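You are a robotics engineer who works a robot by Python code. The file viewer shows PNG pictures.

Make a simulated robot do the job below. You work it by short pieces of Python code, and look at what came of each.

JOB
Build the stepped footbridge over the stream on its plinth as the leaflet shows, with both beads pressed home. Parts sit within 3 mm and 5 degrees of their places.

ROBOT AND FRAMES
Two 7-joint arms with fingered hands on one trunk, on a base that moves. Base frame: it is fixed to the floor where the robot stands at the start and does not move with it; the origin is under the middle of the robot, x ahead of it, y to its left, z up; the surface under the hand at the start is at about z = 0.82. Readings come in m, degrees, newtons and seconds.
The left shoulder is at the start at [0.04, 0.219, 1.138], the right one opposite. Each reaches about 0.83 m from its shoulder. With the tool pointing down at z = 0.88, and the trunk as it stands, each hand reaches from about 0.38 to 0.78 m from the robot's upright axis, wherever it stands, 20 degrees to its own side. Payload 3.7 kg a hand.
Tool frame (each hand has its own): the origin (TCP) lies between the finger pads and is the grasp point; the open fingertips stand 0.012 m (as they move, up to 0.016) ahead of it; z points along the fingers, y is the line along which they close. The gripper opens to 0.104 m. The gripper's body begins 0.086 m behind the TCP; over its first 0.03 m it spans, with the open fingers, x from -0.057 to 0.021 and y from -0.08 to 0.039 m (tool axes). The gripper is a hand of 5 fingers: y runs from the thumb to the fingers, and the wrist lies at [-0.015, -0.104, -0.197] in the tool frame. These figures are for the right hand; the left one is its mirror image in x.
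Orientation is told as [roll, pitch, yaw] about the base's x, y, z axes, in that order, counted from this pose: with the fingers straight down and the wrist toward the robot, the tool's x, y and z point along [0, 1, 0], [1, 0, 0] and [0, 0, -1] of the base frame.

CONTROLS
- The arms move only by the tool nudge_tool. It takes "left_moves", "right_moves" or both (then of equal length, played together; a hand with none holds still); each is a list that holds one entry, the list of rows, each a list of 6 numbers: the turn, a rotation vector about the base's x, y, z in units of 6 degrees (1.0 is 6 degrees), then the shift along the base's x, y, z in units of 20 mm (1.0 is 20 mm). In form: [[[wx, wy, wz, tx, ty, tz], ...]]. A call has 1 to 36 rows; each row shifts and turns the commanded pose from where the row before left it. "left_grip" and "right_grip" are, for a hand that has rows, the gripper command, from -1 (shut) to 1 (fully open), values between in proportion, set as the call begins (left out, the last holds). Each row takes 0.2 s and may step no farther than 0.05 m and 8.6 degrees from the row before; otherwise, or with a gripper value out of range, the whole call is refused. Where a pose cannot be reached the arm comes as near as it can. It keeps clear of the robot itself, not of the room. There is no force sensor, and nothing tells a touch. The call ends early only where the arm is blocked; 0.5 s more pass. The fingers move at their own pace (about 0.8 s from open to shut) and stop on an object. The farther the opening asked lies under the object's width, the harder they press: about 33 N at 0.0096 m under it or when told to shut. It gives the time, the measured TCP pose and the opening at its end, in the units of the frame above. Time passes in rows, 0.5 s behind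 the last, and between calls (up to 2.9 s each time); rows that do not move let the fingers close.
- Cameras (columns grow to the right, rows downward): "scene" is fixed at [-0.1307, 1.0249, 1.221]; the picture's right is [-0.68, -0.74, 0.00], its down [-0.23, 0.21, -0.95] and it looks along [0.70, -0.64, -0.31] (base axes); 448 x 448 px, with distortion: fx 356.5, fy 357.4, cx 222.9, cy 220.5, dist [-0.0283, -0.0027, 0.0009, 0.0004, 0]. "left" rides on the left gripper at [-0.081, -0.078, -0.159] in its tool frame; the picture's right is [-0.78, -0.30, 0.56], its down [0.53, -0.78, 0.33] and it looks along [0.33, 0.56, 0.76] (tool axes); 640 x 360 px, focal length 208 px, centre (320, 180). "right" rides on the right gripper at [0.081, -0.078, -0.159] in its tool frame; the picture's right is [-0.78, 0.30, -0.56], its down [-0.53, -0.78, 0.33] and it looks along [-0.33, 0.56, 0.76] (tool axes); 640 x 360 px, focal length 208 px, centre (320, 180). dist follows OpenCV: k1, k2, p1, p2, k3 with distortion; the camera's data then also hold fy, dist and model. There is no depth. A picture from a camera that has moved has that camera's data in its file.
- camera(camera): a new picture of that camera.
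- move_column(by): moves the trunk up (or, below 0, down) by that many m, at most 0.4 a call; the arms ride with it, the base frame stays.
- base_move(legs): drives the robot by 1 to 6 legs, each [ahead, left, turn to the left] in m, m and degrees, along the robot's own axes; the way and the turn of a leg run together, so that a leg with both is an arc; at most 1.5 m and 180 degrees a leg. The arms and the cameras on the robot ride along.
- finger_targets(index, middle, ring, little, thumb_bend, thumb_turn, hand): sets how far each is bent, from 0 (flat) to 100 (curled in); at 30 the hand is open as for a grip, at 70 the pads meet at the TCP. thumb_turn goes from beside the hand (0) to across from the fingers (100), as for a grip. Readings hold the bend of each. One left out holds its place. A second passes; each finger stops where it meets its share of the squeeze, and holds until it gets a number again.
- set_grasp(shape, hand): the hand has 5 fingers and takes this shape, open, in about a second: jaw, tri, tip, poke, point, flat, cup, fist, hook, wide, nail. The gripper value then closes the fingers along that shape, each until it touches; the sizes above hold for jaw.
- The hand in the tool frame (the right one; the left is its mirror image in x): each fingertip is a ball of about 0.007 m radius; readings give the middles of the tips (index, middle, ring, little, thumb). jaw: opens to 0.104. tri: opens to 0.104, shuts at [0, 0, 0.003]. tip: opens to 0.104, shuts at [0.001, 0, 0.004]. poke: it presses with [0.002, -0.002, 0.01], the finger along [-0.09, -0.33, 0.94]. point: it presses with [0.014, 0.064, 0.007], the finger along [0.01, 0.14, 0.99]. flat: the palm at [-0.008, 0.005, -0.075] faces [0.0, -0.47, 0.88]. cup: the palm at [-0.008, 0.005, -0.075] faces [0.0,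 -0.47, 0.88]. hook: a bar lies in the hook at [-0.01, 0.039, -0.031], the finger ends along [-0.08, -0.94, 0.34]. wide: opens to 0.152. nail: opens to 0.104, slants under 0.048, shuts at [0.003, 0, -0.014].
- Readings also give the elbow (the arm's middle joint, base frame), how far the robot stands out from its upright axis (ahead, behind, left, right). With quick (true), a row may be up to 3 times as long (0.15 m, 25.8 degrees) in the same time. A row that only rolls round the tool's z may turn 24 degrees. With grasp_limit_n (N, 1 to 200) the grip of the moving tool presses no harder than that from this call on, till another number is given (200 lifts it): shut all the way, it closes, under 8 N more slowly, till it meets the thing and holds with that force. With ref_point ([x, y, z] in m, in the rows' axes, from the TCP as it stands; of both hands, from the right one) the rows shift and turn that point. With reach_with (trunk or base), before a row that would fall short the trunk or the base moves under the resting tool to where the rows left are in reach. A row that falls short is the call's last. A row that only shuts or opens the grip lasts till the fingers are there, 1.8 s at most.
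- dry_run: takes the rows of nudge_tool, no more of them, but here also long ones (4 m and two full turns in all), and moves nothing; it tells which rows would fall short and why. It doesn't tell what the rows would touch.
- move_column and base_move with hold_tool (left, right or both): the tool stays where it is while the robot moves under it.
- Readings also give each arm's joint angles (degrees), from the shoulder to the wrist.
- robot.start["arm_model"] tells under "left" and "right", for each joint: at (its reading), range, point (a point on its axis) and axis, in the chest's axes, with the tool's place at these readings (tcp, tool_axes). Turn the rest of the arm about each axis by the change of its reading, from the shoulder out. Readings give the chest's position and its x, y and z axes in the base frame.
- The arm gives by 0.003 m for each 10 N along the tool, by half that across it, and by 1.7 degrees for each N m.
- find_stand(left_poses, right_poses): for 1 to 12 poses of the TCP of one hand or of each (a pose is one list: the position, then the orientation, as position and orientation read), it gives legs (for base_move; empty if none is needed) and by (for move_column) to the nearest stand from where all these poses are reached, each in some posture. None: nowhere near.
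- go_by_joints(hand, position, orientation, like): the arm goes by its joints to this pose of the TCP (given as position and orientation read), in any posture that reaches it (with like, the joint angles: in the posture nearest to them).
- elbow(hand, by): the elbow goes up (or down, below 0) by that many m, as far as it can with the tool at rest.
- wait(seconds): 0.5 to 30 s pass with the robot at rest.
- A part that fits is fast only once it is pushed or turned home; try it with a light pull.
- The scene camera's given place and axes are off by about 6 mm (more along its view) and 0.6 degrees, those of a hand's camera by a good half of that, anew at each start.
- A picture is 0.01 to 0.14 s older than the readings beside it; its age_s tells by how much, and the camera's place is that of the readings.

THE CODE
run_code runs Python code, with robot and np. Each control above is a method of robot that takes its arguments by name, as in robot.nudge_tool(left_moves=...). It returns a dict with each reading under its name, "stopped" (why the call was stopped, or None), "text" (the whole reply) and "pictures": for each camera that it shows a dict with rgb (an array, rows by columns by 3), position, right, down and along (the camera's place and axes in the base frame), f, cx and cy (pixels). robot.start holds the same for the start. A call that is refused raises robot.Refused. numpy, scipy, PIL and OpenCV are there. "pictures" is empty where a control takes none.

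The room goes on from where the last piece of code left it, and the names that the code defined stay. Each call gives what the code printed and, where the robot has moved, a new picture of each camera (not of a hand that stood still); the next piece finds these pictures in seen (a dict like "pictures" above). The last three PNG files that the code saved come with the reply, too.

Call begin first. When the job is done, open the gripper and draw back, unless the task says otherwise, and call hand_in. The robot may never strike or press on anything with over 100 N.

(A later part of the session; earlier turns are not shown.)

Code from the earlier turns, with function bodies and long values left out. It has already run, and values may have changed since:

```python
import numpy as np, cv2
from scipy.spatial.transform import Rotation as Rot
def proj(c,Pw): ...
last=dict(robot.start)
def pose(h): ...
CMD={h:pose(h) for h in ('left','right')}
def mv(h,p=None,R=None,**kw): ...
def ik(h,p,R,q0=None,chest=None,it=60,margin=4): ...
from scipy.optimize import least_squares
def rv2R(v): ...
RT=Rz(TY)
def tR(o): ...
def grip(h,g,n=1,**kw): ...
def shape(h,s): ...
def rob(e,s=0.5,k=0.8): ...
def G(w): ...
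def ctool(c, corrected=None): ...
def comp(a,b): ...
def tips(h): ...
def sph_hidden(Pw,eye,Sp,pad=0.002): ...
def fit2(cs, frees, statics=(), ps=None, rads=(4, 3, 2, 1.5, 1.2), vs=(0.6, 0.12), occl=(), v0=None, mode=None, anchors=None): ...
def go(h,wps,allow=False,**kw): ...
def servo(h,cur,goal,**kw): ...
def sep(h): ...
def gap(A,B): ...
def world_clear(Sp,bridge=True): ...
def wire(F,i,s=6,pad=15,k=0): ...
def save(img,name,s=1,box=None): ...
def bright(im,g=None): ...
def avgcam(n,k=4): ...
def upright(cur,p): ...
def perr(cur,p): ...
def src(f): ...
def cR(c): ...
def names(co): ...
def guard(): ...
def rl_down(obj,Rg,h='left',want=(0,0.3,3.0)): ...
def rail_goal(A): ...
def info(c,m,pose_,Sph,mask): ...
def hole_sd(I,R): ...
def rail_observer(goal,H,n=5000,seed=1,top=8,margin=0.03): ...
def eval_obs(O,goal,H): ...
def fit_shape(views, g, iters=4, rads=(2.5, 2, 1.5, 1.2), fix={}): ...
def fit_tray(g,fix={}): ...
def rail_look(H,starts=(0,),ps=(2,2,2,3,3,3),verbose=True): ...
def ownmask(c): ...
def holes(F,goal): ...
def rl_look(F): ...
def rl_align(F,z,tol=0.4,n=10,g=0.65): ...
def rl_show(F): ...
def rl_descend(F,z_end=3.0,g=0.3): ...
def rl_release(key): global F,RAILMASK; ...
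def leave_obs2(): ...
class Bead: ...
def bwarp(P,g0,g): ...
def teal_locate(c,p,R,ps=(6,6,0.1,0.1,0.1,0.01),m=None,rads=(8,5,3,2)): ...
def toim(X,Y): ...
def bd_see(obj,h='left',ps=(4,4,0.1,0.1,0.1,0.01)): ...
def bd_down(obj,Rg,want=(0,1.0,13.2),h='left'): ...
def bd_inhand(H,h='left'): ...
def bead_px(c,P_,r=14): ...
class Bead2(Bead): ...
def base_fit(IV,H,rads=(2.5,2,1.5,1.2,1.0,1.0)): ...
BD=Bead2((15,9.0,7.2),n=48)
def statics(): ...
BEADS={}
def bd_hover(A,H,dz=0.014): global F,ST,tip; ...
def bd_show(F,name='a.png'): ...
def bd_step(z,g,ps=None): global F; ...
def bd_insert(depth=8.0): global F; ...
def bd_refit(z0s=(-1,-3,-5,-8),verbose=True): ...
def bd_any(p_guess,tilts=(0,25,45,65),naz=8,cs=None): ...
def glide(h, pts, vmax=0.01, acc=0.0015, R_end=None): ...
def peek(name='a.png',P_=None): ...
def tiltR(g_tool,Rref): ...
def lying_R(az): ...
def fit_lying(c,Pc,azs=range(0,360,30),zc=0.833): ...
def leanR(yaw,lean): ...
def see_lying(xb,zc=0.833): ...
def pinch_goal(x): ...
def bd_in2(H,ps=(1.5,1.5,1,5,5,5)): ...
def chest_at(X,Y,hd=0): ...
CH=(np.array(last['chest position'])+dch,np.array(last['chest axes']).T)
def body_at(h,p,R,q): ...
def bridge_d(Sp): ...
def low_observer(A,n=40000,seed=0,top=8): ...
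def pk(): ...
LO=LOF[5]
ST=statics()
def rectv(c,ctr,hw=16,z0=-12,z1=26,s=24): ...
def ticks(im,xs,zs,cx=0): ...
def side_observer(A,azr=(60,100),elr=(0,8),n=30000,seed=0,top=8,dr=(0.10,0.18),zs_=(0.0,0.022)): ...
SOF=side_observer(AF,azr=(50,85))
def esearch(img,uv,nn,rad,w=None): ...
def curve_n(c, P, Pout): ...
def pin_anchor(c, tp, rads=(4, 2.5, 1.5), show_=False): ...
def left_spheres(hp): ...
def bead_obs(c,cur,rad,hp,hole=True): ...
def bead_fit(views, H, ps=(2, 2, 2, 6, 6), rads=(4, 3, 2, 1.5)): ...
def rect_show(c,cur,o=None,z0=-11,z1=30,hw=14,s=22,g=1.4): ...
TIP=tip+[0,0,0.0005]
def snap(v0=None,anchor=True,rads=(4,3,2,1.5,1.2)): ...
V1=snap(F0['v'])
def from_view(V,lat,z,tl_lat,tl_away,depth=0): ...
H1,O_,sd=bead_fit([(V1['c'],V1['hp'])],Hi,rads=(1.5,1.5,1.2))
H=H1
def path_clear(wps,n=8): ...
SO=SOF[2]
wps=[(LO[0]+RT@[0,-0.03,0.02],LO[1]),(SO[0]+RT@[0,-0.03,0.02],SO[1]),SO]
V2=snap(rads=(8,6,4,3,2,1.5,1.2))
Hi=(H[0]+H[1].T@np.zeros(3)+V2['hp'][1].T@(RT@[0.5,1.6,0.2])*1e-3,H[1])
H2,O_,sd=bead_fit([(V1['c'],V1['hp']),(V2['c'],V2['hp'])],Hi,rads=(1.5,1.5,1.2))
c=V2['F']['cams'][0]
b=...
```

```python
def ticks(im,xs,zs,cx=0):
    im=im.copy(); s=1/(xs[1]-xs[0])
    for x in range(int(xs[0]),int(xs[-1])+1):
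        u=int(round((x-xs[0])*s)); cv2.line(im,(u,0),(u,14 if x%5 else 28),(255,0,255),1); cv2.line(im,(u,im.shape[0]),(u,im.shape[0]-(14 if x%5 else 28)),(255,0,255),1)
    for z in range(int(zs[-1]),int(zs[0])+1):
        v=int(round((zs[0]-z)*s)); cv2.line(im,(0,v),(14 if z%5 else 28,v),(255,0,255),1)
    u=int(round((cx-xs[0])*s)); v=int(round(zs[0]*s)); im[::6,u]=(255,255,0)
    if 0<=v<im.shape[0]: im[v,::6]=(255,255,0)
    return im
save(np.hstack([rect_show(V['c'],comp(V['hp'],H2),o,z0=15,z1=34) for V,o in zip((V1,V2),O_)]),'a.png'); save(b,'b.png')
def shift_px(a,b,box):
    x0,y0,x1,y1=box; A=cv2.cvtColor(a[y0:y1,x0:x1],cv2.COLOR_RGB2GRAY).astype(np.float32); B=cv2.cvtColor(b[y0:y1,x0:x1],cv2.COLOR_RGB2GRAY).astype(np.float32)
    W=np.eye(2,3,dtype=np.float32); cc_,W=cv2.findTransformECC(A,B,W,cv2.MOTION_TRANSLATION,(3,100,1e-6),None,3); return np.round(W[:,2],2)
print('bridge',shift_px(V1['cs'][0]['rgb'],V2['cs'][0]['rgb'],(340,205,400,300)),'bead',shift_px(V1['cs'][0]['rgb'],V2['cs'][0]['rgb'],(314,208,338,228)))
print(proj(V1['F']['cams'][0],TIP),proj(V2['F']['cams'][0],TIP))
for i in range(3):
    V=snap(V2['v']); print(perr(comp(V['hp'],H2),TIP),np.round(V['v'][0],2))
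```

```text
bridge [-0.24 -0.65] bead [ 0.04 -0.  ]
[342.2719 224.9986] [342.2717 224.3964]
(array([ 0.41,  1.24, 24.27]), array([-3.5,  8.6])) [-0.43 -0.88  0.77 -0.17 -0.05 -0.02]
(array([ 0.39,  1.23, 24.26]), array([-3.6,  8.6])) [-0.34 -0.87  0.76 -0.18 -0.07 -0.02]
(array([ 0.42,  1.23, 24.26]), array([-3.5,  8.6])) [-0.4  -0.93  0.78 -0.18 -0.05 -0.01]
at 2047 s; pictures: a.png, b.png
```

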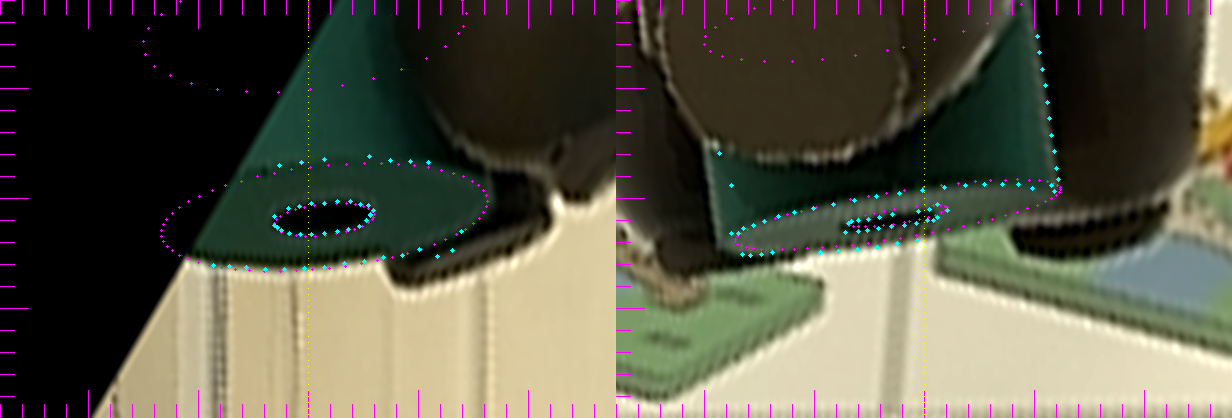

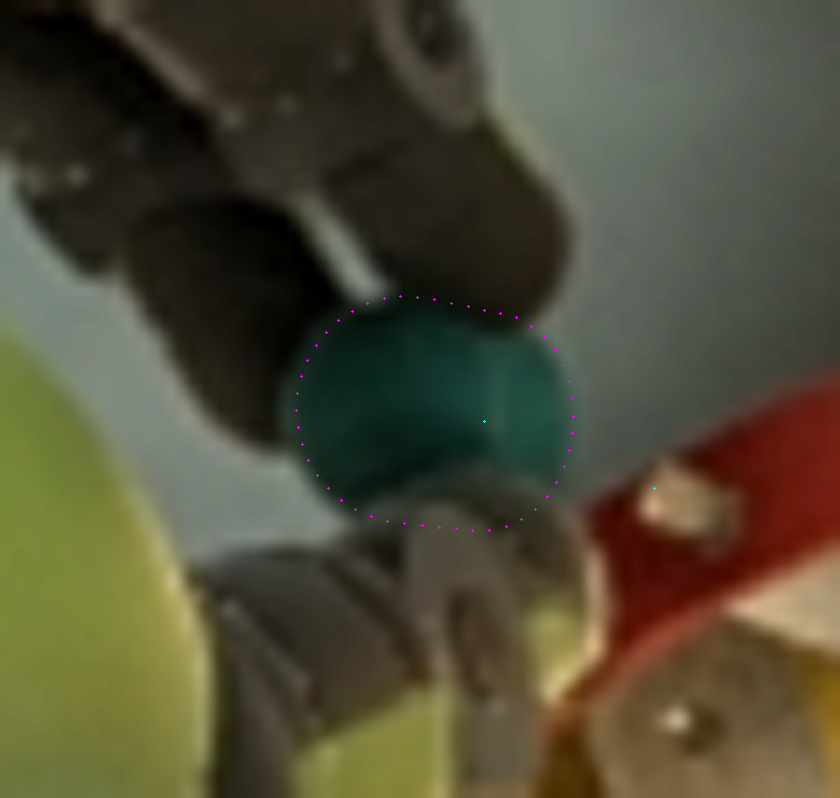

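```python
import inspect
RB=0.0076
def bead_obs(c,cur,rad,hp,hole=True):
    p,R=cur; img=c['rgb'].astype(np.float32); cp=R.T@(c['position']-p); below=cp[2]<0; out=[]
    a=np.linspace(0,2*np.pi,48,endpoint=False); U=np.c_[np.cos(a),np.sin(a),0*a]; Tn=np.c_[-np.sin(a),np.cos(a),0*a]; e=cp[:2]/np.linalg.norm(cp[:2]); fr=U[:,:2]@e; el=abs(cp[2])/np.linalg.norm(cp)
    sets=[]
    k=(fr>0.3) if not below else ((np.abs(fr)>0.3) if el>0.09 else (fr<-0.3))
    sets.append((U[k]*RB,Tn[k],U[k] if el>0.02 else np.tile([0,0,-1.],(k.sum(),1)),None,0))
    if below and el>0.2 and hole: sets.append((U[::2]*0.0023,Tn[::2],U[::2],[0,1,0.7],1))
    r=np.array([-e[1],e[0],0]); zz=np.arange(0.8,7.1,0.4)*1e-3
    for sg in (-1,1): sets.append((sg*RB*r+zz[:,None]*[0,0,1.]+np.r_[e,0]*RB**2/np.linalg.norm(cp),np.tile([0,0,1.],(len(zz),1)),np.tile(sg*r,(len(zz),1)),None,2))
    Sp=left_spheres(hp) if hp is not None else None
    for Pl,tg,ou,w,tag in sets:
        P=Pl@R.T+p; uv,nn=curve_n(c,P,(tg@R.T,ou@R.T)); k=(uv[:,0]>3)&(uv[:,0]<636)&(uv[:,1]>3)&(uv[:,1]<356)
        if Sp is not None and tag!=1: k&=~np.asarray(sph_hidden(P+(c['position']-P)*0.03,c['position'],Sp),bool)
        if not k.any(): continue
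        uv2,st=esearch(img,uv[k],nn[k],min(rad,2) if tag==1 else rad,w); kk=st>4
        out.append((Pl[k][kk],uv2[kk],nn[k][kk],np.full(kk.sum(),tag)))
    return [np.concatenate([o[i] for o in out]) for i in range(4)]
Hi=(H2[0]+V2['hp'][1].T@(RT@[0.1,0.35,0.0])*1e-3,H2[1])
H,O_,sd=bead_fit([(V1['c'],V1['hp']),(V2['c'],V2['hp'])],Hi,rads=(1.5,1.5,1.2)); print(np.round(H[0]*1000,2),np.round(H[1][:,2],3),np.round(sd,2),perr(comp(V2['hp'],H),TIP))
ims=[rect_show(V['c'],comp(V['hp'],H),o,z0=15,z1=34) for V,o in zip((V1,V2),O_)]; save(np.hstack(ims),'b.png')
V=V2; cur=comp(V['hp'],H); servo('left',cur,upright(cur,TIP+[0,0,0.010]),step=0.004,ang=2)
V=snap(V['v']); cur=comp(V['hp'],H); print(perr(cur,TIP),sep('left'))
H3,O3,sd=bead_fit([(V['c'],V['hp'])],H,ps=(0.7,0.3,0.7,1,1),rads=(2,1.5,1.2)); print(np.round(H3[0]*1000,2),np.round(H3[1][:,2],3),perr(comp(V['hp'],H3),TIP))
save(rect_show(V['c'],cur,O3[0],z1=24,s=26),'a.png')
```

```text
[-1.8   3.3  11.91] [ 0.108 -0.047 -0.993] [0.05 0.09 0.04 0.51 0.43] (array([ 0.44,  1.35, 24.33]), array([-3. ,  8.9]))
left t=2048.8 [0.5731 0.027  0.957 ] [ 6.1  2.7 11.9] err mm [-0.9  1.1 -1.8] deg [0.1 0.1 0.1] w 0.01
(array([ 1.33, -0.12,  9.92]), array([0.2, 0. ])) 22.15
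[-1.71  3.29 12.  ] [ 0.1   -0.053 -0.994] (array([ 1.31, -0.02,  9.85]), array([-0.1, -0.4]))
at 2049 s; pictures: scene, left, b.png, a.png
```

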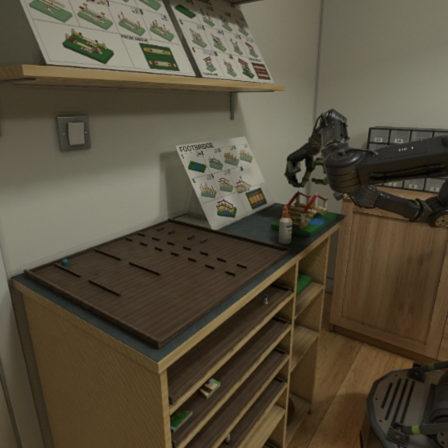

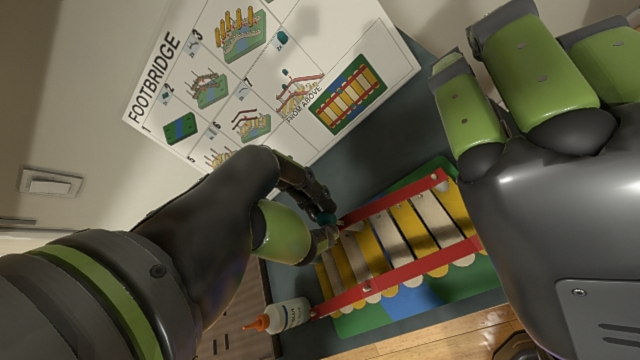

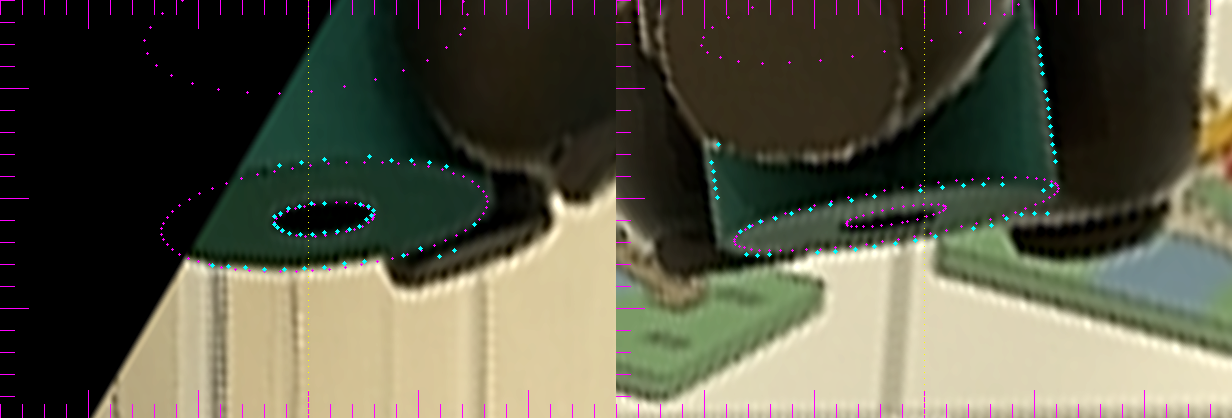

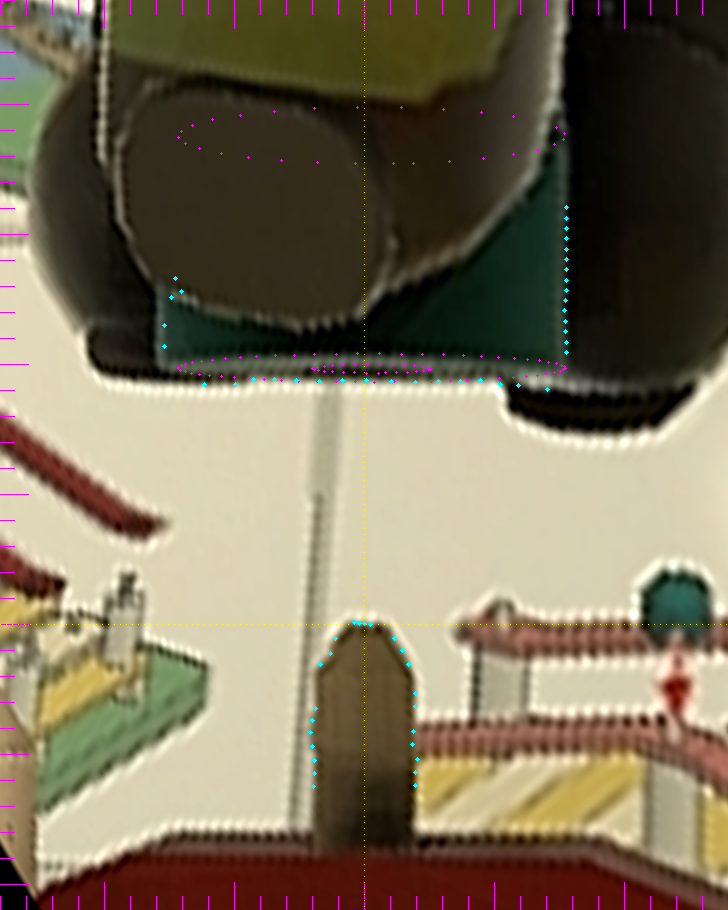

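```python
RB=0.0079; V3=V
Hi=(H[0]+V2['hp'][1].T@(RT@[0.1,0.3,0.0])*1e-3,H[1])
H,O_,sd=bead_fit([(V1['c'],V1['hp']),(V2['c'],V2['hp']),(V3['c'],V3['hp'])],Hi,rads=(1.5,1.5,1.2)); print(np.round(H[0]*1000,2),np.round(H[1][:,2],3),np.round(sd,2),perr(comp(V3['hp'],H),TIP))
ims=[rect_show(V_['c'],comp(V_['hp'],H),o,z0=z_,z1=z_+19) for V_,o,z_ in zip((V1,V2,V3),O_,(15,15,3))]; save(np.hstack(ims),'b.png')
SpR=body_at('right',*CMD['right'],np.array(last['right_joint angles']))
for dz in (0,-0.01,-0.02): print('gap',round(gap(SpR,body_at('left',CMD['left'][0]+[0,0,dz],CMD['left'][1],np.array(last['left_joint angles']))),3))
def bstep(z,g=0.8,gr=0.5,verbose=True):
    global V,cur
    cur=comp(V['hp'],H); e,tl=perr(cur,TIP); tgt=upright(cur,TIP+RT@np.r_[e[:2]*(1-g),z]*1e-3); D=Rot.from_matrix(tgt[1]@cur[1].T).as_rotvec()*gr
    servo('left',cur,(tgt[0],rv2R(D)@cur[1]),quiet=True,step=0.003); V=snap(V['v'],rads=(3,2,1.5,1.2)); cur=comp(V['hp'],H); e,tl=perr(cur,TIP)
    Hs,O3,sd=bead_fit([(V['c'],V['hp'])],H,ps=(0.7,0.3,0.7,1,1),rads=(2,1.5,1.2)); V['o']=O3[0]; V['H']=Hs; e2,tl2=perr(comp(V['hp'],Hs),TIP)
    if verbose: print('hand says',e,tl,'seen',e2,tl2,'sep',round(sep('left'),1))
    return e,tl
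for z in (5,3,3): e,tl=bstep(z)
save(rect_show(V['c'],cur,V['o'],z1=20,s=26),'a.png')
```

```text
[-1.39  3.83 12.  ] [ 0.101 -0.056 -0.993] [0.04 0.16 0.04 0.31 0.37] (array([1.86, 0.3 , 9.86]), array([-0.3, -0.4]))
gap 0.062
gap 0.052
gap 0.042
hand says [-0.64 -0.27  4.73] [0.2 0. ] seen [-0.85 -0.23  4.61] [-0.6 -0.2] sep 22.2
hand says [-0.24 -0.84  4.31] [0.1 0. ] seen [-0.52 -0.84  4.18] [-0.7 -0.2] sep 22.2
hand says [0.01 0.45 1.88] [-0.1 -0.1] seen [-0.17  0.42  1.73] [-0.8 -0.5] sep 22.2
at 2051 s; pictures: scene, left, b.png, a.png
```

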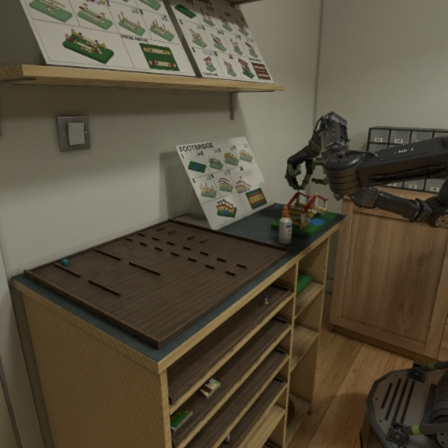

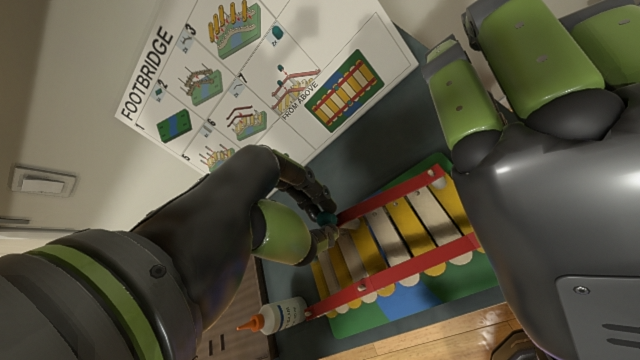

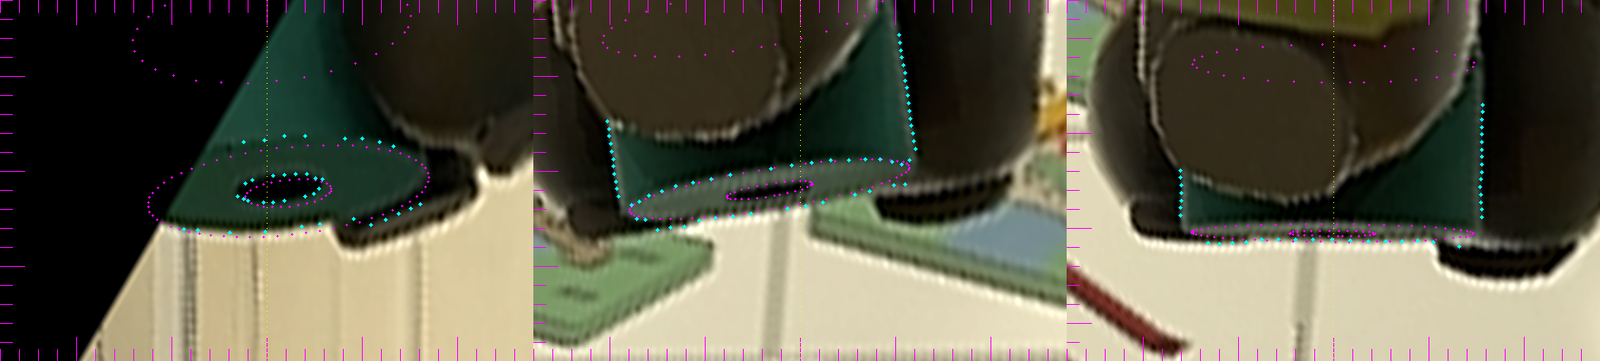

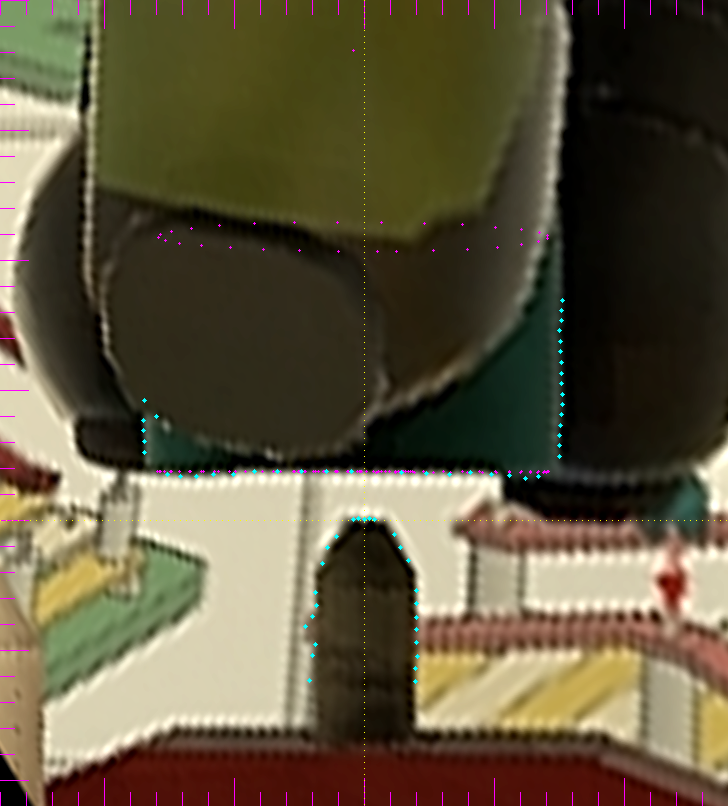

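```python
def hole_err(V_,H_):
    c=V_['c']; p,R=comp(V_['hp'],H_); o=bead_obs(c,(p,R),1.5,V_['hp']); k=o[3]==1; d=TIP-c['position']; d[2]=0; d/=np.linalg.norm(d); r=np.cross(d,[0,0,1.])
    x=np.zeros(3)
    for it in range(3):
        o=bead_obs(c,(p+(x[0]*r+[0,0,x[1]])*1e-3,R),1.5,V_['hp']); k=o[3]==1
        x=least_squares(lambda x:rob(((proj(c,o[0][k]*(1+x[2])@R.T+p+(x[0]*r+[0,0,x[1]])*1e-3)-o[1][k])*o[2][k]).sum(1)),x).x
    return x,r
x,r1=hole_err(V1,H); print(np.round(x,2))
# move along the second view's line of sight so that view 1's hole matches
d2=TIP-V2['c']['position']; d2[2]=0; d2/=np.linalg.norm(d2); H=(H[0]+V1['hp'][1].T@(d2*x[0]/(d2@r1))*1e-3,H[1]); print(np.round(hole_err(V1,H)[0],2),np.round(H[0]*1000,2),perr(comp(V['hp'],H),TIP))
ims=[]
for z in (0.9,0.0):
    e,tl=bstep(z,g=0.5,gr=0); ims.append(rect_show(V['c'],cur,V['o'],z1=12,s=26))
    if e[2]<0.3: break
save(np.hstack(ims),'a.png')
```

```text
[-0.5   0.28 -0.01]
[-0.    0.24 -0.01] [-1.45  3.3  12.  ] (array([-0.52,  0.39,  1.9 ]), array([-0.1, -0.1]))
hand says [-0.16 -0.22  1.49] [-0.2 -0.2] seen [-0.23 -0.28  0.27] [-0.5 -0.6] sep 22.2
hand says [-0.55 -0.21  0.37] [-0.2 -0.2] seen [-0.64 -0.16 -0.49] [ 0.2 -0.9] sep 21.8
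at 2053 s; pictures: scene, a.png
```

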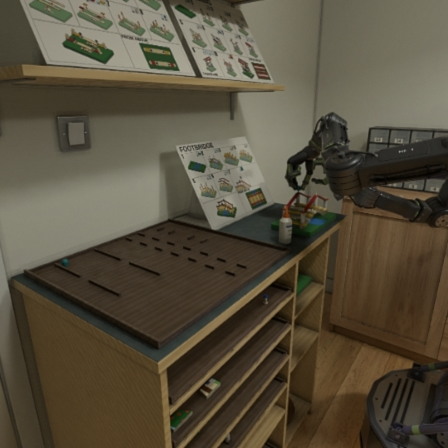

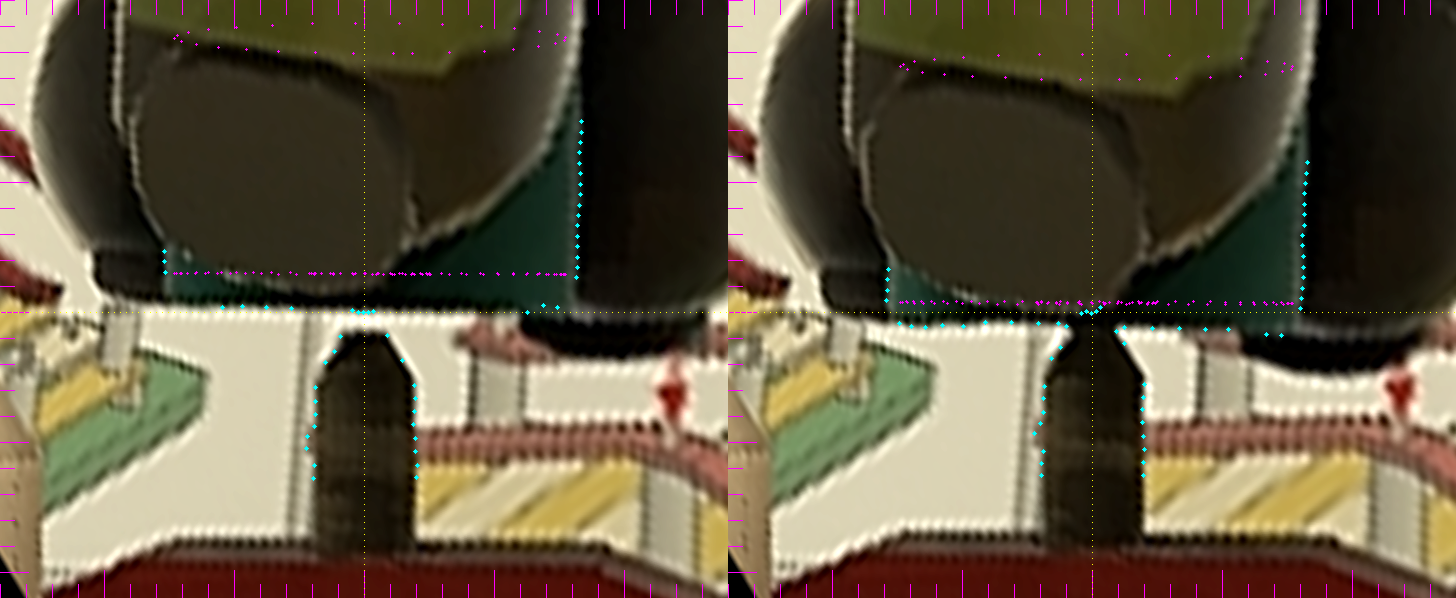

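```python
REF=V3['c']
def anchor_ref(c_raw):
    # keep the reference camera, shifted by the image shift of the rail just under the pin
    a,xs,zs,r,d=rectv(REF,TIP,hw=11,z0=-11,z1=-7,s=8); q=dict(REF); q['rgb']=c_raw['rgb']
    def ft(im): im=im.astype(np.float32); return np.clip((im[...,0]-im[...,1])/(im.sum(2)+20),0,0.35)
    A_=rectv(REF,TIP,hw=16,z0=-13,z1=-7,s=8)[0]; B_=rectv(q,TIP,hw=16,z0=-13,z1=-7,s=8)[0]
    W=np.eye(2,3,dtype=np.float32); cc_,W=cv2.findTransformECC(ft(A_),ft(B_),W,cv2.MOTION_TRANSLATION,(3,100,1e-6),None,5)
    q['position']=REF['position']-(W[0,2]*r-W[1,2]*np.array([0,0,1.]))/8*1e-3; q.pop('pin_uv',None); q['sh']=np.round(W[:,2]/8,2); return q
def snap(v0=None,anchor='ref',rads=(4,3,2,1.5,1.2)):
    cs=[avgcam('left'),avgcam('right')]; bc=comp(ctool(cs[0]),H)
    Fq=fit2(cs,[],ST,ps=np.zeros((0,6)),vs=(4,0.6),rads=rads,occl=[(BD,*bc)],v0=v0)
    c=pin_anchor(Fq['cams'][1],TIP) if anchor=='pin' else anchor_ref(cs[1])
    return dict(F=Fq,c=c,hp=ctool(cs[0],Fq['cams'][0]),v=Fq['v'],cs=cs,raw=pose('left'))
V=snap(V['v']); print(V['c']['sh'],perr(comp(V['hp'],H),TIP))
ims=[rect_show(V['c'],comp(V['hp'],H),None,z1=12,s=18)]
def bdown(dz,g=0.5):
    global V,cur
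    e,tl=perr(comp(V['hp'],H),TIP); mv('left',CMD['left'][0]-[0,0,dz*1e-3]-RT@np.r_[e[:2]*g*1e-3,0],quiet=True,step=0.002)
    V=snap(V['v'],rads=(3,2,1.5,1.2)); cur=comp(V['hp'],H); e,tl=perr(cur,TIP)
    Hs,O3,sd=bead_fit([(V['c'],V['hp'])],H,ps=(0.7,0.3,0.7,1,1),rads=(2,1.5,1.2)); V['o']=O3[0]; e2,tl2=perr(comp(V['hp'],Hs),TIP)
    print('hand says',e,tl,'seen',e2,tl2,'sep',round(sep('left'),1),'cmd-meas z %.1f'%((CMD['left'][0][2]-pose('left')[0][2])*1000),V['c']['sh']); return e,e2
for i in range(2):
    e,e2=bdown(1.0,0.7); ims.append(rect_show(V['c'],cur,V['o'],z1=12,s=18))
    if e2[2]-e[2]>0.6: break
save(np.hstack(ims),'a.png')
```

```text
[0.15 0.04] (array([-0.55, -0.21,  0.37]), array([-0.2, -0.2]))
hand says [ 0.13 -0.07 -0.97] [-0.2 -0.2] seen [ 0.06 -0.06 -1.57] [ 0.3 -1.2] sep 23.0 cmd-meas z 1.0 [0.2  0.01]
hand says [ 0.33  0.54 -2.29] [-0.3 -0.3] seen [ 0.35  0.27 -2.36] [-0.1  0.2] sep 20.3 cmd-meas z 0.8 [ 0.16 -0.  ]
at 2054 s; pictures: scene, a.png
```

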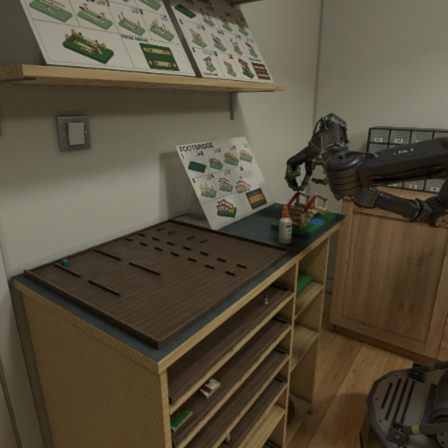

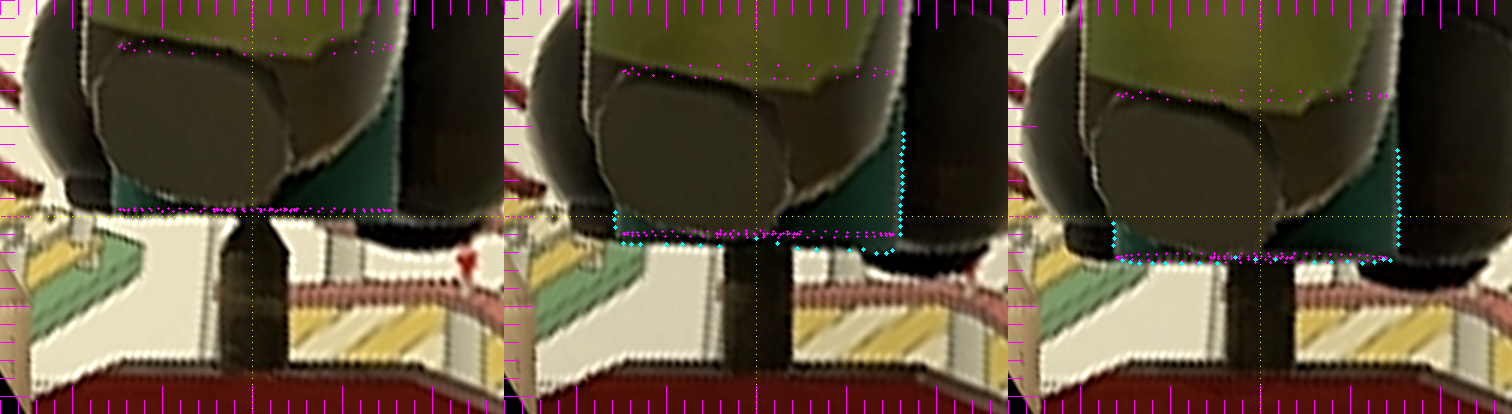

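```python
ims=[]
for i in range(3):
    e,e2=bdown(1.0,0.5); ims.append(rect_show(V['c'],cur,V['o'],z1=12,s=18))
    if e2[2]-e[2]>0.3: break
save(np.hstack(ims),'a.png')
```

```text
hand says [ 0.42  0.02 -3.61] [-0.2 -0.2] seen [ 0.32  0.32 -4.15] [-0.2 -0.3] sep 21.9 cmd-meas z 0.5 [0.16 0.03]
hand says [-0.61 -0.17 -4.85] [-0.2 -0.2] seen [-0.72 -0.04 -5.21] [-0.2  0.9] sep 21.6 cmd-meas z 0.9 [0.13 0.  ]
hand says [ 0.12 -0.23 -6.02] [-0.3 -0.2] seen [ 0.07  0.27 -6.2 ] [-0.3 -1.4] sep 21.4 cmd-meas z 1.2 [ 0.2  -0.01]
at 2056 s; pictures: scene, left, a.png
```

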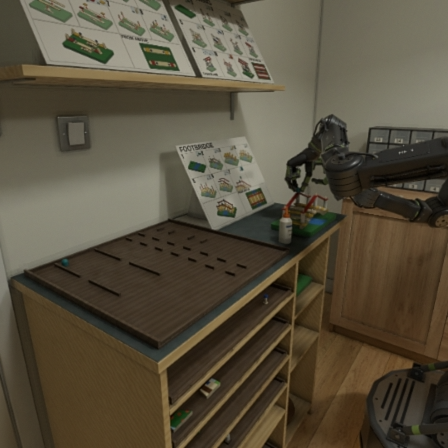

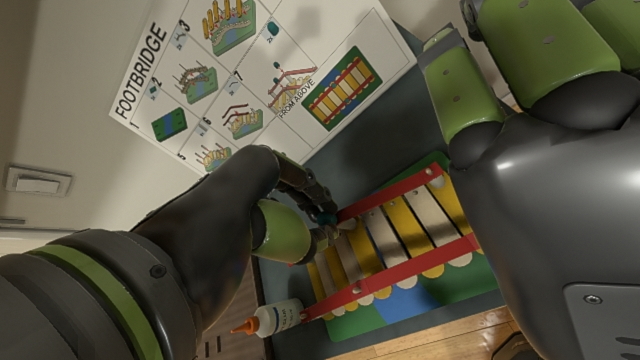

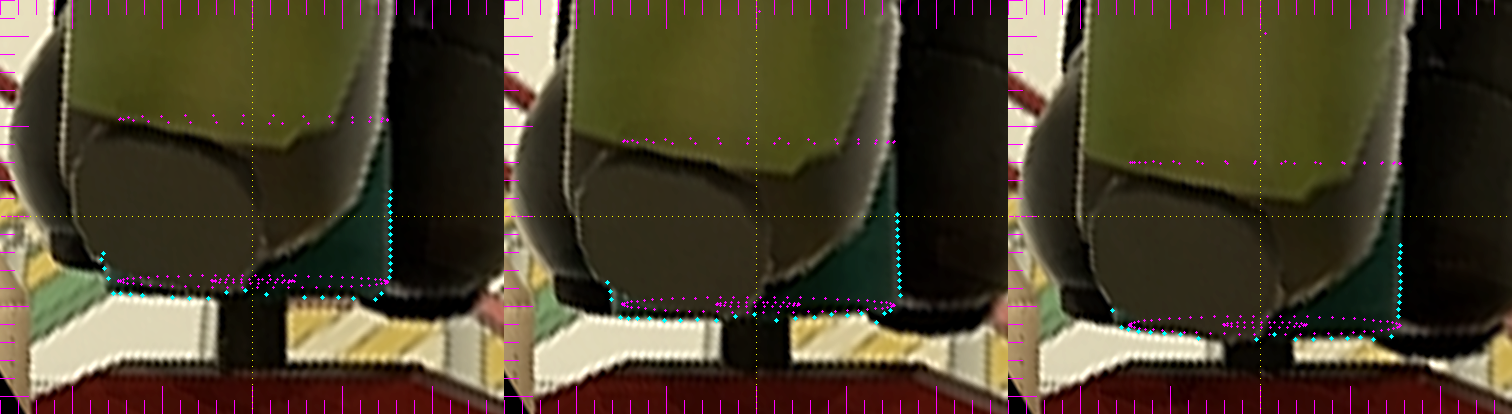

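```python
im,xs,zs,r_,d_=rectv(V['c'],TIP,hw=14,z0=-12,z1=8,s=30); a=ticks(bright(im,2.6),xs,zs)
c=V['F']['cams'][0]; b=bright(wire(dict(cams=[c],items=[(BD,*cur)],O=[[dict(uv=proj(c,np.array([TIP,cur[0]])))]]),0,s=10,pad=20),2.4)
save(a,'a.png'); save(b,'b.png'); print(tips('left'))
```

```text
[[-9.2, 9.5, 4.1], [9.2, 10.3, 4.0], [-0.4, -11.5, 2.8]]
at 2056 s; pictures: a.png, b.png
```

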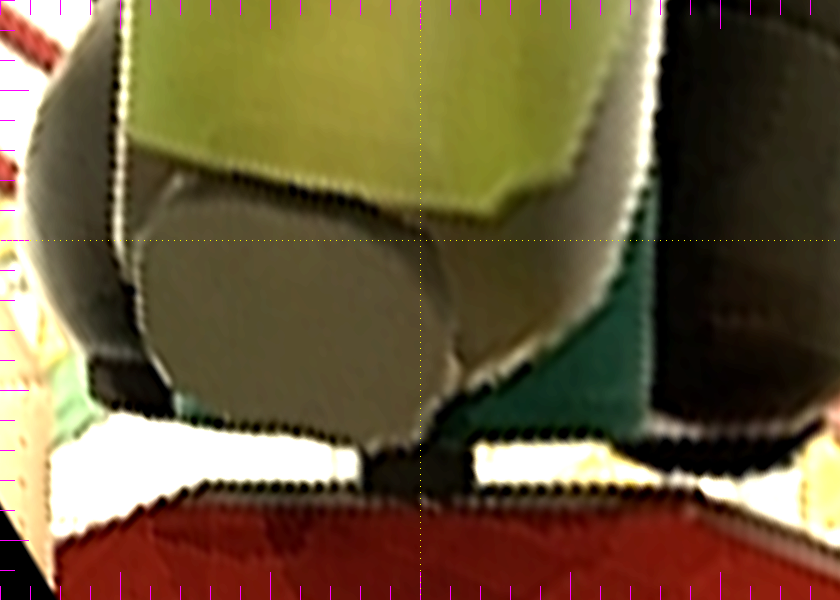

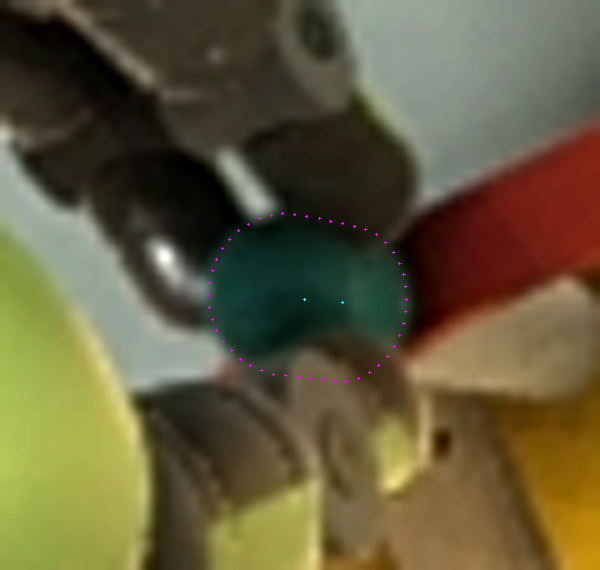

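```python
grip('left',G(0.016),2); grip('left',G(0.024),2); print(tips('left'))
mv('left',CMD['left'][0]+[0,0,0.028],step=0.004,quiet=True)
cR_=anchor_ref(avgcam('right')); im,xs,zs,r_,d_=rectv(cR_,TIP,hw=16,z0=-14,z1=18,s=26); save(ticks(bright(im,1.6),xs,zs),'a.png'); print(cR_['sh'])
```

```text
[[-8.3, 18.5, 3.8], [9.9, 18.5, 4.2], [-0.4, -20.1, 2.9]]
[0.17 0.12]
at 2060 s; pictures: scene, left, a.png
```

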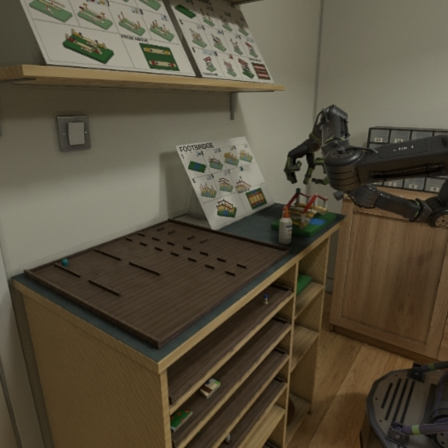

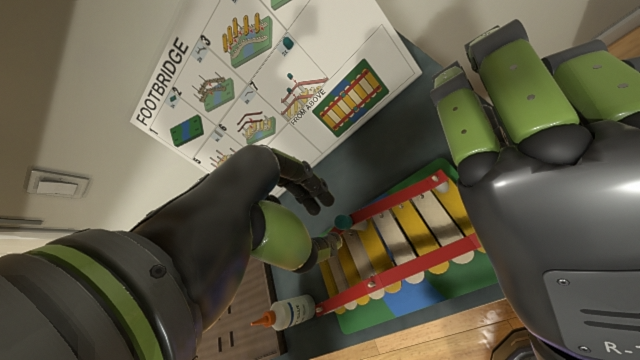

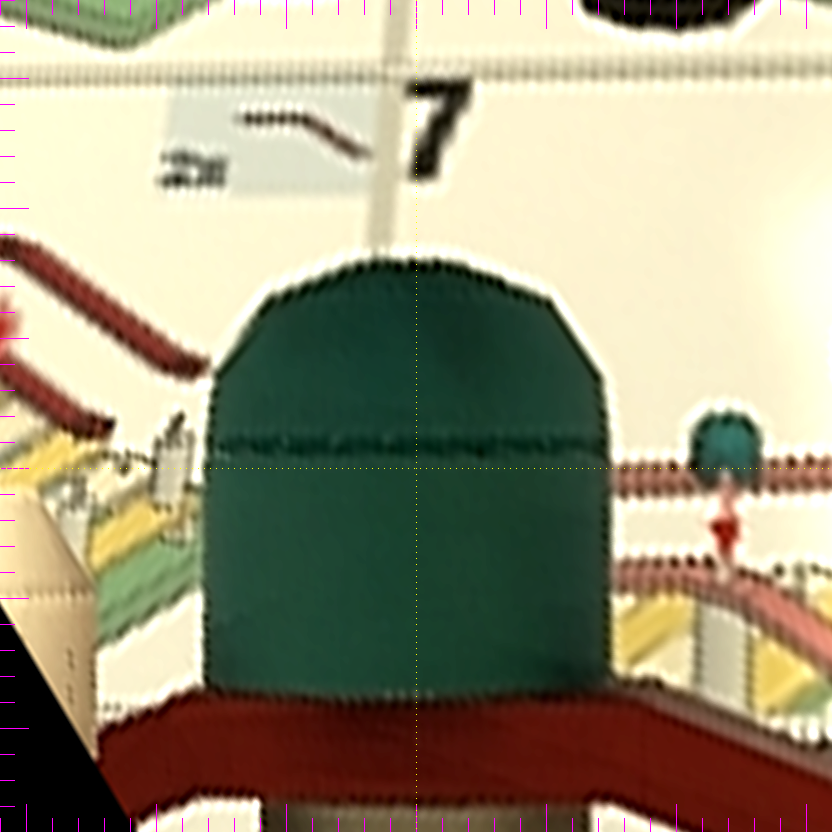

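```python
BEADS['F']=(TIP-[0,0,0.0084],RT.copy())
import inspect
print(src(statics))
ST=statics(); print(len(ST))
mv('left',TIP+[0,0,0.075],tR([0,0,0]),step=0.008,ang=3,quiet=True)
grip('left',G(0.024),1,grasp_limit_n=200)
shape('left','poke'); print(np.round(np.array(last['left_fingertips'])*1000,1).tolist(),last['left_bend'])
```

```text
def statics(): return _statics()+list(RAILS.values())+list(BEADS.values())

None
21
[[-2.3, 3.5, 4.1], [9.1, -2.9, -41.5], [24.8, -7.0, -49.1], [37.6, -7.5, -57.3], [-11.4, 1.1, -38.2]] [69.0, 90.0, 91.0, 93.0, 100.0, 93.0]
at 2063 s; pictures: scene, left
```

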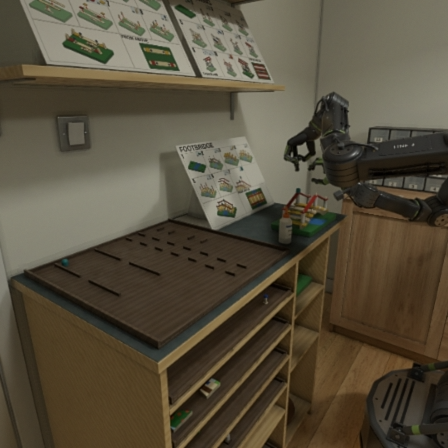

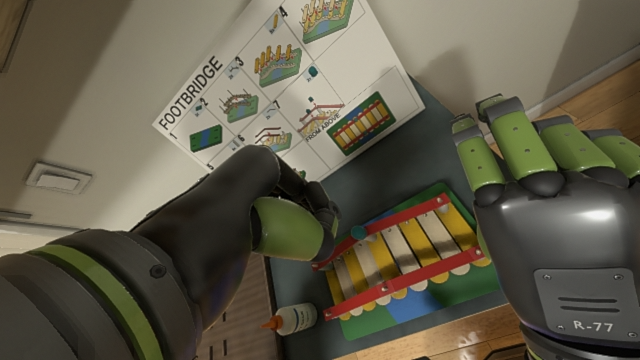

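```python
PK=np.array([-3.0,4.5,4.0])*1e-3; DOME=TIP+[0,0,0.0081]
def lsnap(v0=None,rads=(4,3,2,1.5,1.2)):
    cs=[avgcam('left'),avgcam('right')]; Fq=fit2(cs,[],ST,ps=np.zeros((0,6)),vs=(4,0.6),rads=rads,v0=v0)
    return dict(F=Fq,c=anchor_ref(cs[1]),hp=ctool(cs[0],Fq['cams'][0]),v=Fq['v'],cs=cs,raw=pose('left'))
def pk_err(V): return RT.T@(V['hp'][0]+V['hp'][1]@PK-DOME)*1000-[0,0,7]
def pk_show(V):
    im,xs,zs,r_,d_=rectv(V['c'],TIP,hw=16,z0=-14,z1=26,s=18); a=ticks(bright(im,1.8),xs,zs)
    c=V['F']['cams'][0]; P=V['hp'][0]+V['hp'][1]@PK; u,v=proj(c,P); x0,y0=int(u)-24,int(v)-24; b=bright(cv2.resize(c['rgb'][y0:y0+48,x0:x0+48],None,fx=15,fy=15,interpolation=cv2.INTER_CUBIC),2.2).copy()
    ray=P-c['position']; ray/=np.linalg.norm(ray); e1=np.cross(ray,[0,0,1.]); e1/=np.linalg.norm(e1); e2=np.cross(ray,e1); an=np.linspace(0,6.28,30)
    for q in proj(c,np.r_[P+0.007*(np.outer(np.cos(an),e1)+np.outer(np.sin(an),e2)),[P,DOME]]): cv2.circle(b,(int((q[0]-x0+0.5)*15),int((q[1]-y0+0.5)*15)),2,(255,0,255),-1)
    return np.hstack([a,b])
V=lsnap(V['v']); print(np.round(pk_err(V),1))
for z in (15,6):
    mv('left',CMD['left'][0]-RT@(pk_err(V)-[0,0,z])*1e-3,step=0.006,quiet=True); V=lsnap(V['v']); print(np.round(pk_err(V),1),V['c']['sh'],tips('left')[0])
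save(pk_show(V),'a.png')
```

```text
Traceback (most recent call last):
  File "code43", line 55, in obs_item
    return observe(c,m,it[1],it[2],rad,ownmask(c0),w if w is not None else getattr(m,'w',None),minstr,f,mode or getattr(m,'mode','sil'))
  File "code25", line 68, in observe
    if filt is not None: ok&=filt(P,tg,Pw,uv)
                             ~~~~^^^^^^^^^^^^
  File "code43", line 54, in <lambda>
    f=lambda P,tg,Pw,uv: ~hidden(Pw,c['position'],items)&~sph_hidden(Pw,c['position'],Sp)
                          ~~~~~~^^^^^^^^^^^^^^^^^^^^^^^^
  File "code43", line 33, in hidden
    for m,p,R in items:
        ^^^^^
ValueError: not enough values to unpack (expected 3, got 2)
at 2063 s; pictures: none, as the robot has not moved
```

```python
BEADS['F']=(BD,TIP-[0,0,0.0084],RT.copy()); ST=statics()
V=lsnap(V['v']); print(np.round(pk_err(V),1))
for z in (15,6):
    mv('left',CMD['left'][0]-RT@(pk_err(V)-[0,0,z])*1e-3,step=0.006,quiet=True); V=lsnap(V['v']); print(np.round(pk_err(V),1),V['c']['sh'],tips('left')[0])
save(pk_show(V),'a.png')
```

```text
[ 3.9 -1.5 55.5]
[ 0.7 -0.8 13.9] [0.25 0.08] [-2.2, 1.8, 2.6]
[-0.4 -0.1  7.4] [0.28 0.09] [-2.2, 1.8, 2.6]
at 2066 s; pictures: scene, left, a.png
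```

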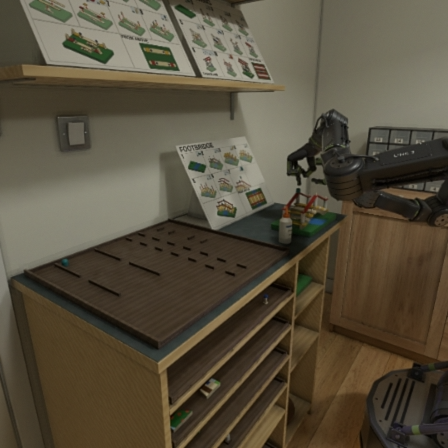

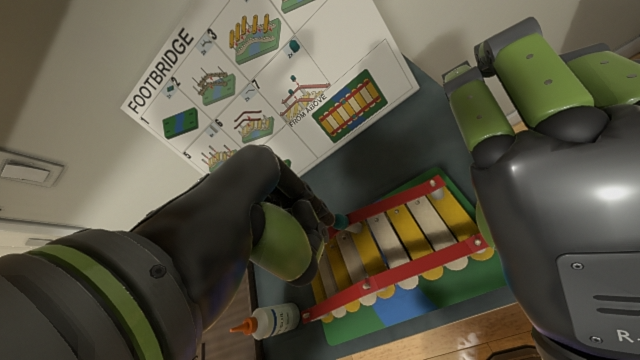

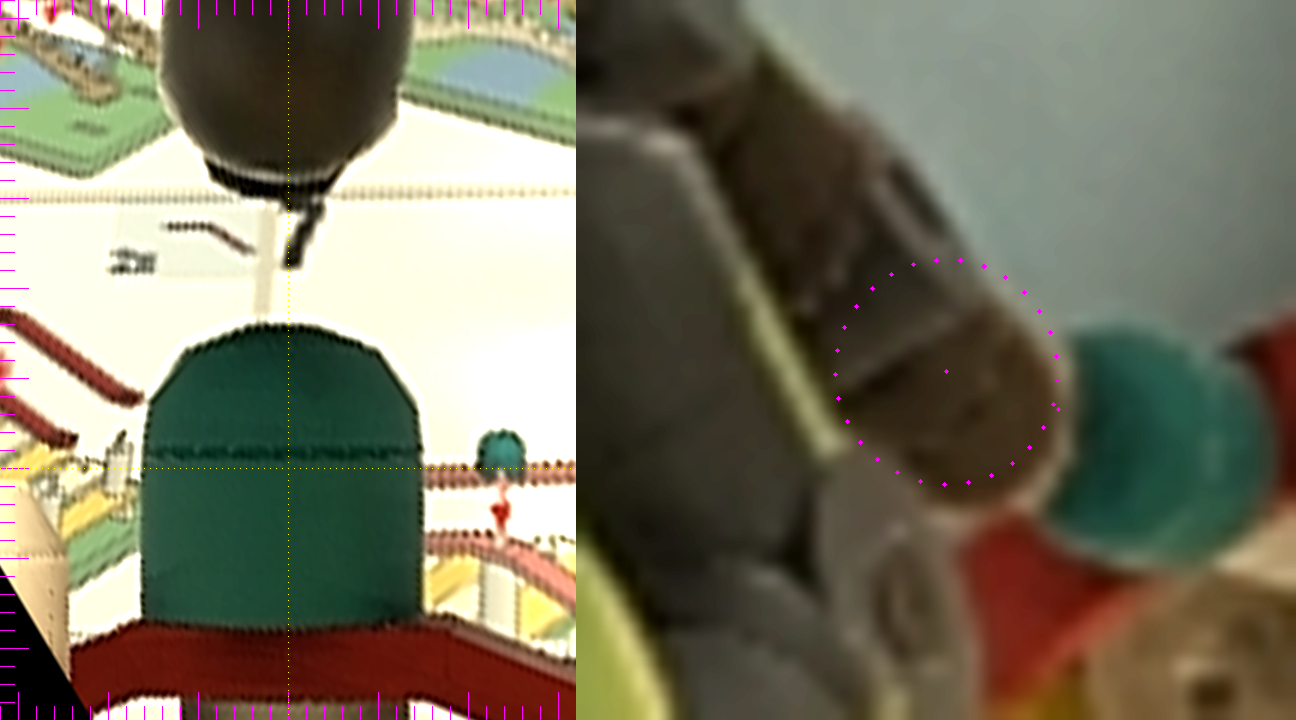

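```python
PK=np.array([-3.0,3.2,4.0])*1e-3
mv('left',CMD['left'][0]-RT@(pk_err(V)-[0,0,2.0])*1e-3,step=0.003,quiet=True); V=lsnap(V['v']); print(np.round(pk_err(V),1))
ims=[]
def rv_(c,z1=20,s=14,g=1.6):
    im,xs,zs,r_,d_=rectv(c,TIP,hw=13,z0=-15,z1=z1,s=s); return ticks(bright(im,g),xs,zs)
ims.append(rv_(V['c'])); z_c=CMD['left'][0][2]; lag0=(CMD['left'][0][2]-pose('left')[0][2])*1000
for dz in (2.5,2,2):
    e=pk_err(V); mv('left',CMD['left'][0]-[0,0,dz*1e-3]-RT@np.r_[e[:2]*0.4e-3,0],step=0.002,quiet=True); V=lsnap(V['v']); ims.append(rv_(V['c']))
    print(np.round(pk_err(V),1),'cmd %.1f'%((CMD['left'][0][2]-z_c)*1000),'lag %.1f'%(lag0-(CMD['left'][0][2]-pose('left')[0][2])*1000),V['c']['sh'],tips('left')[0])
save(np.hstack(ims),'a.png')
```

```text
[ 0.2 -0.4  1.3]
[0.1 0.2 0. ] cmd -2.5 lag -0.8 [0.24 0.15] [-2.2, 1.8, 2.6]
[ 1.8  0.2 -0.8] cmd -4.5 lag 0.9 [0.18 0.24] [-2.1, -0.9, 2.9]
[ 1.8  0.2 -0.8] cmd -6.5 lag 2.9 [0.04 0.37] [-2.1, -0.4, 3.1]
at 2069 s; pictures: scene, left, a.png
```

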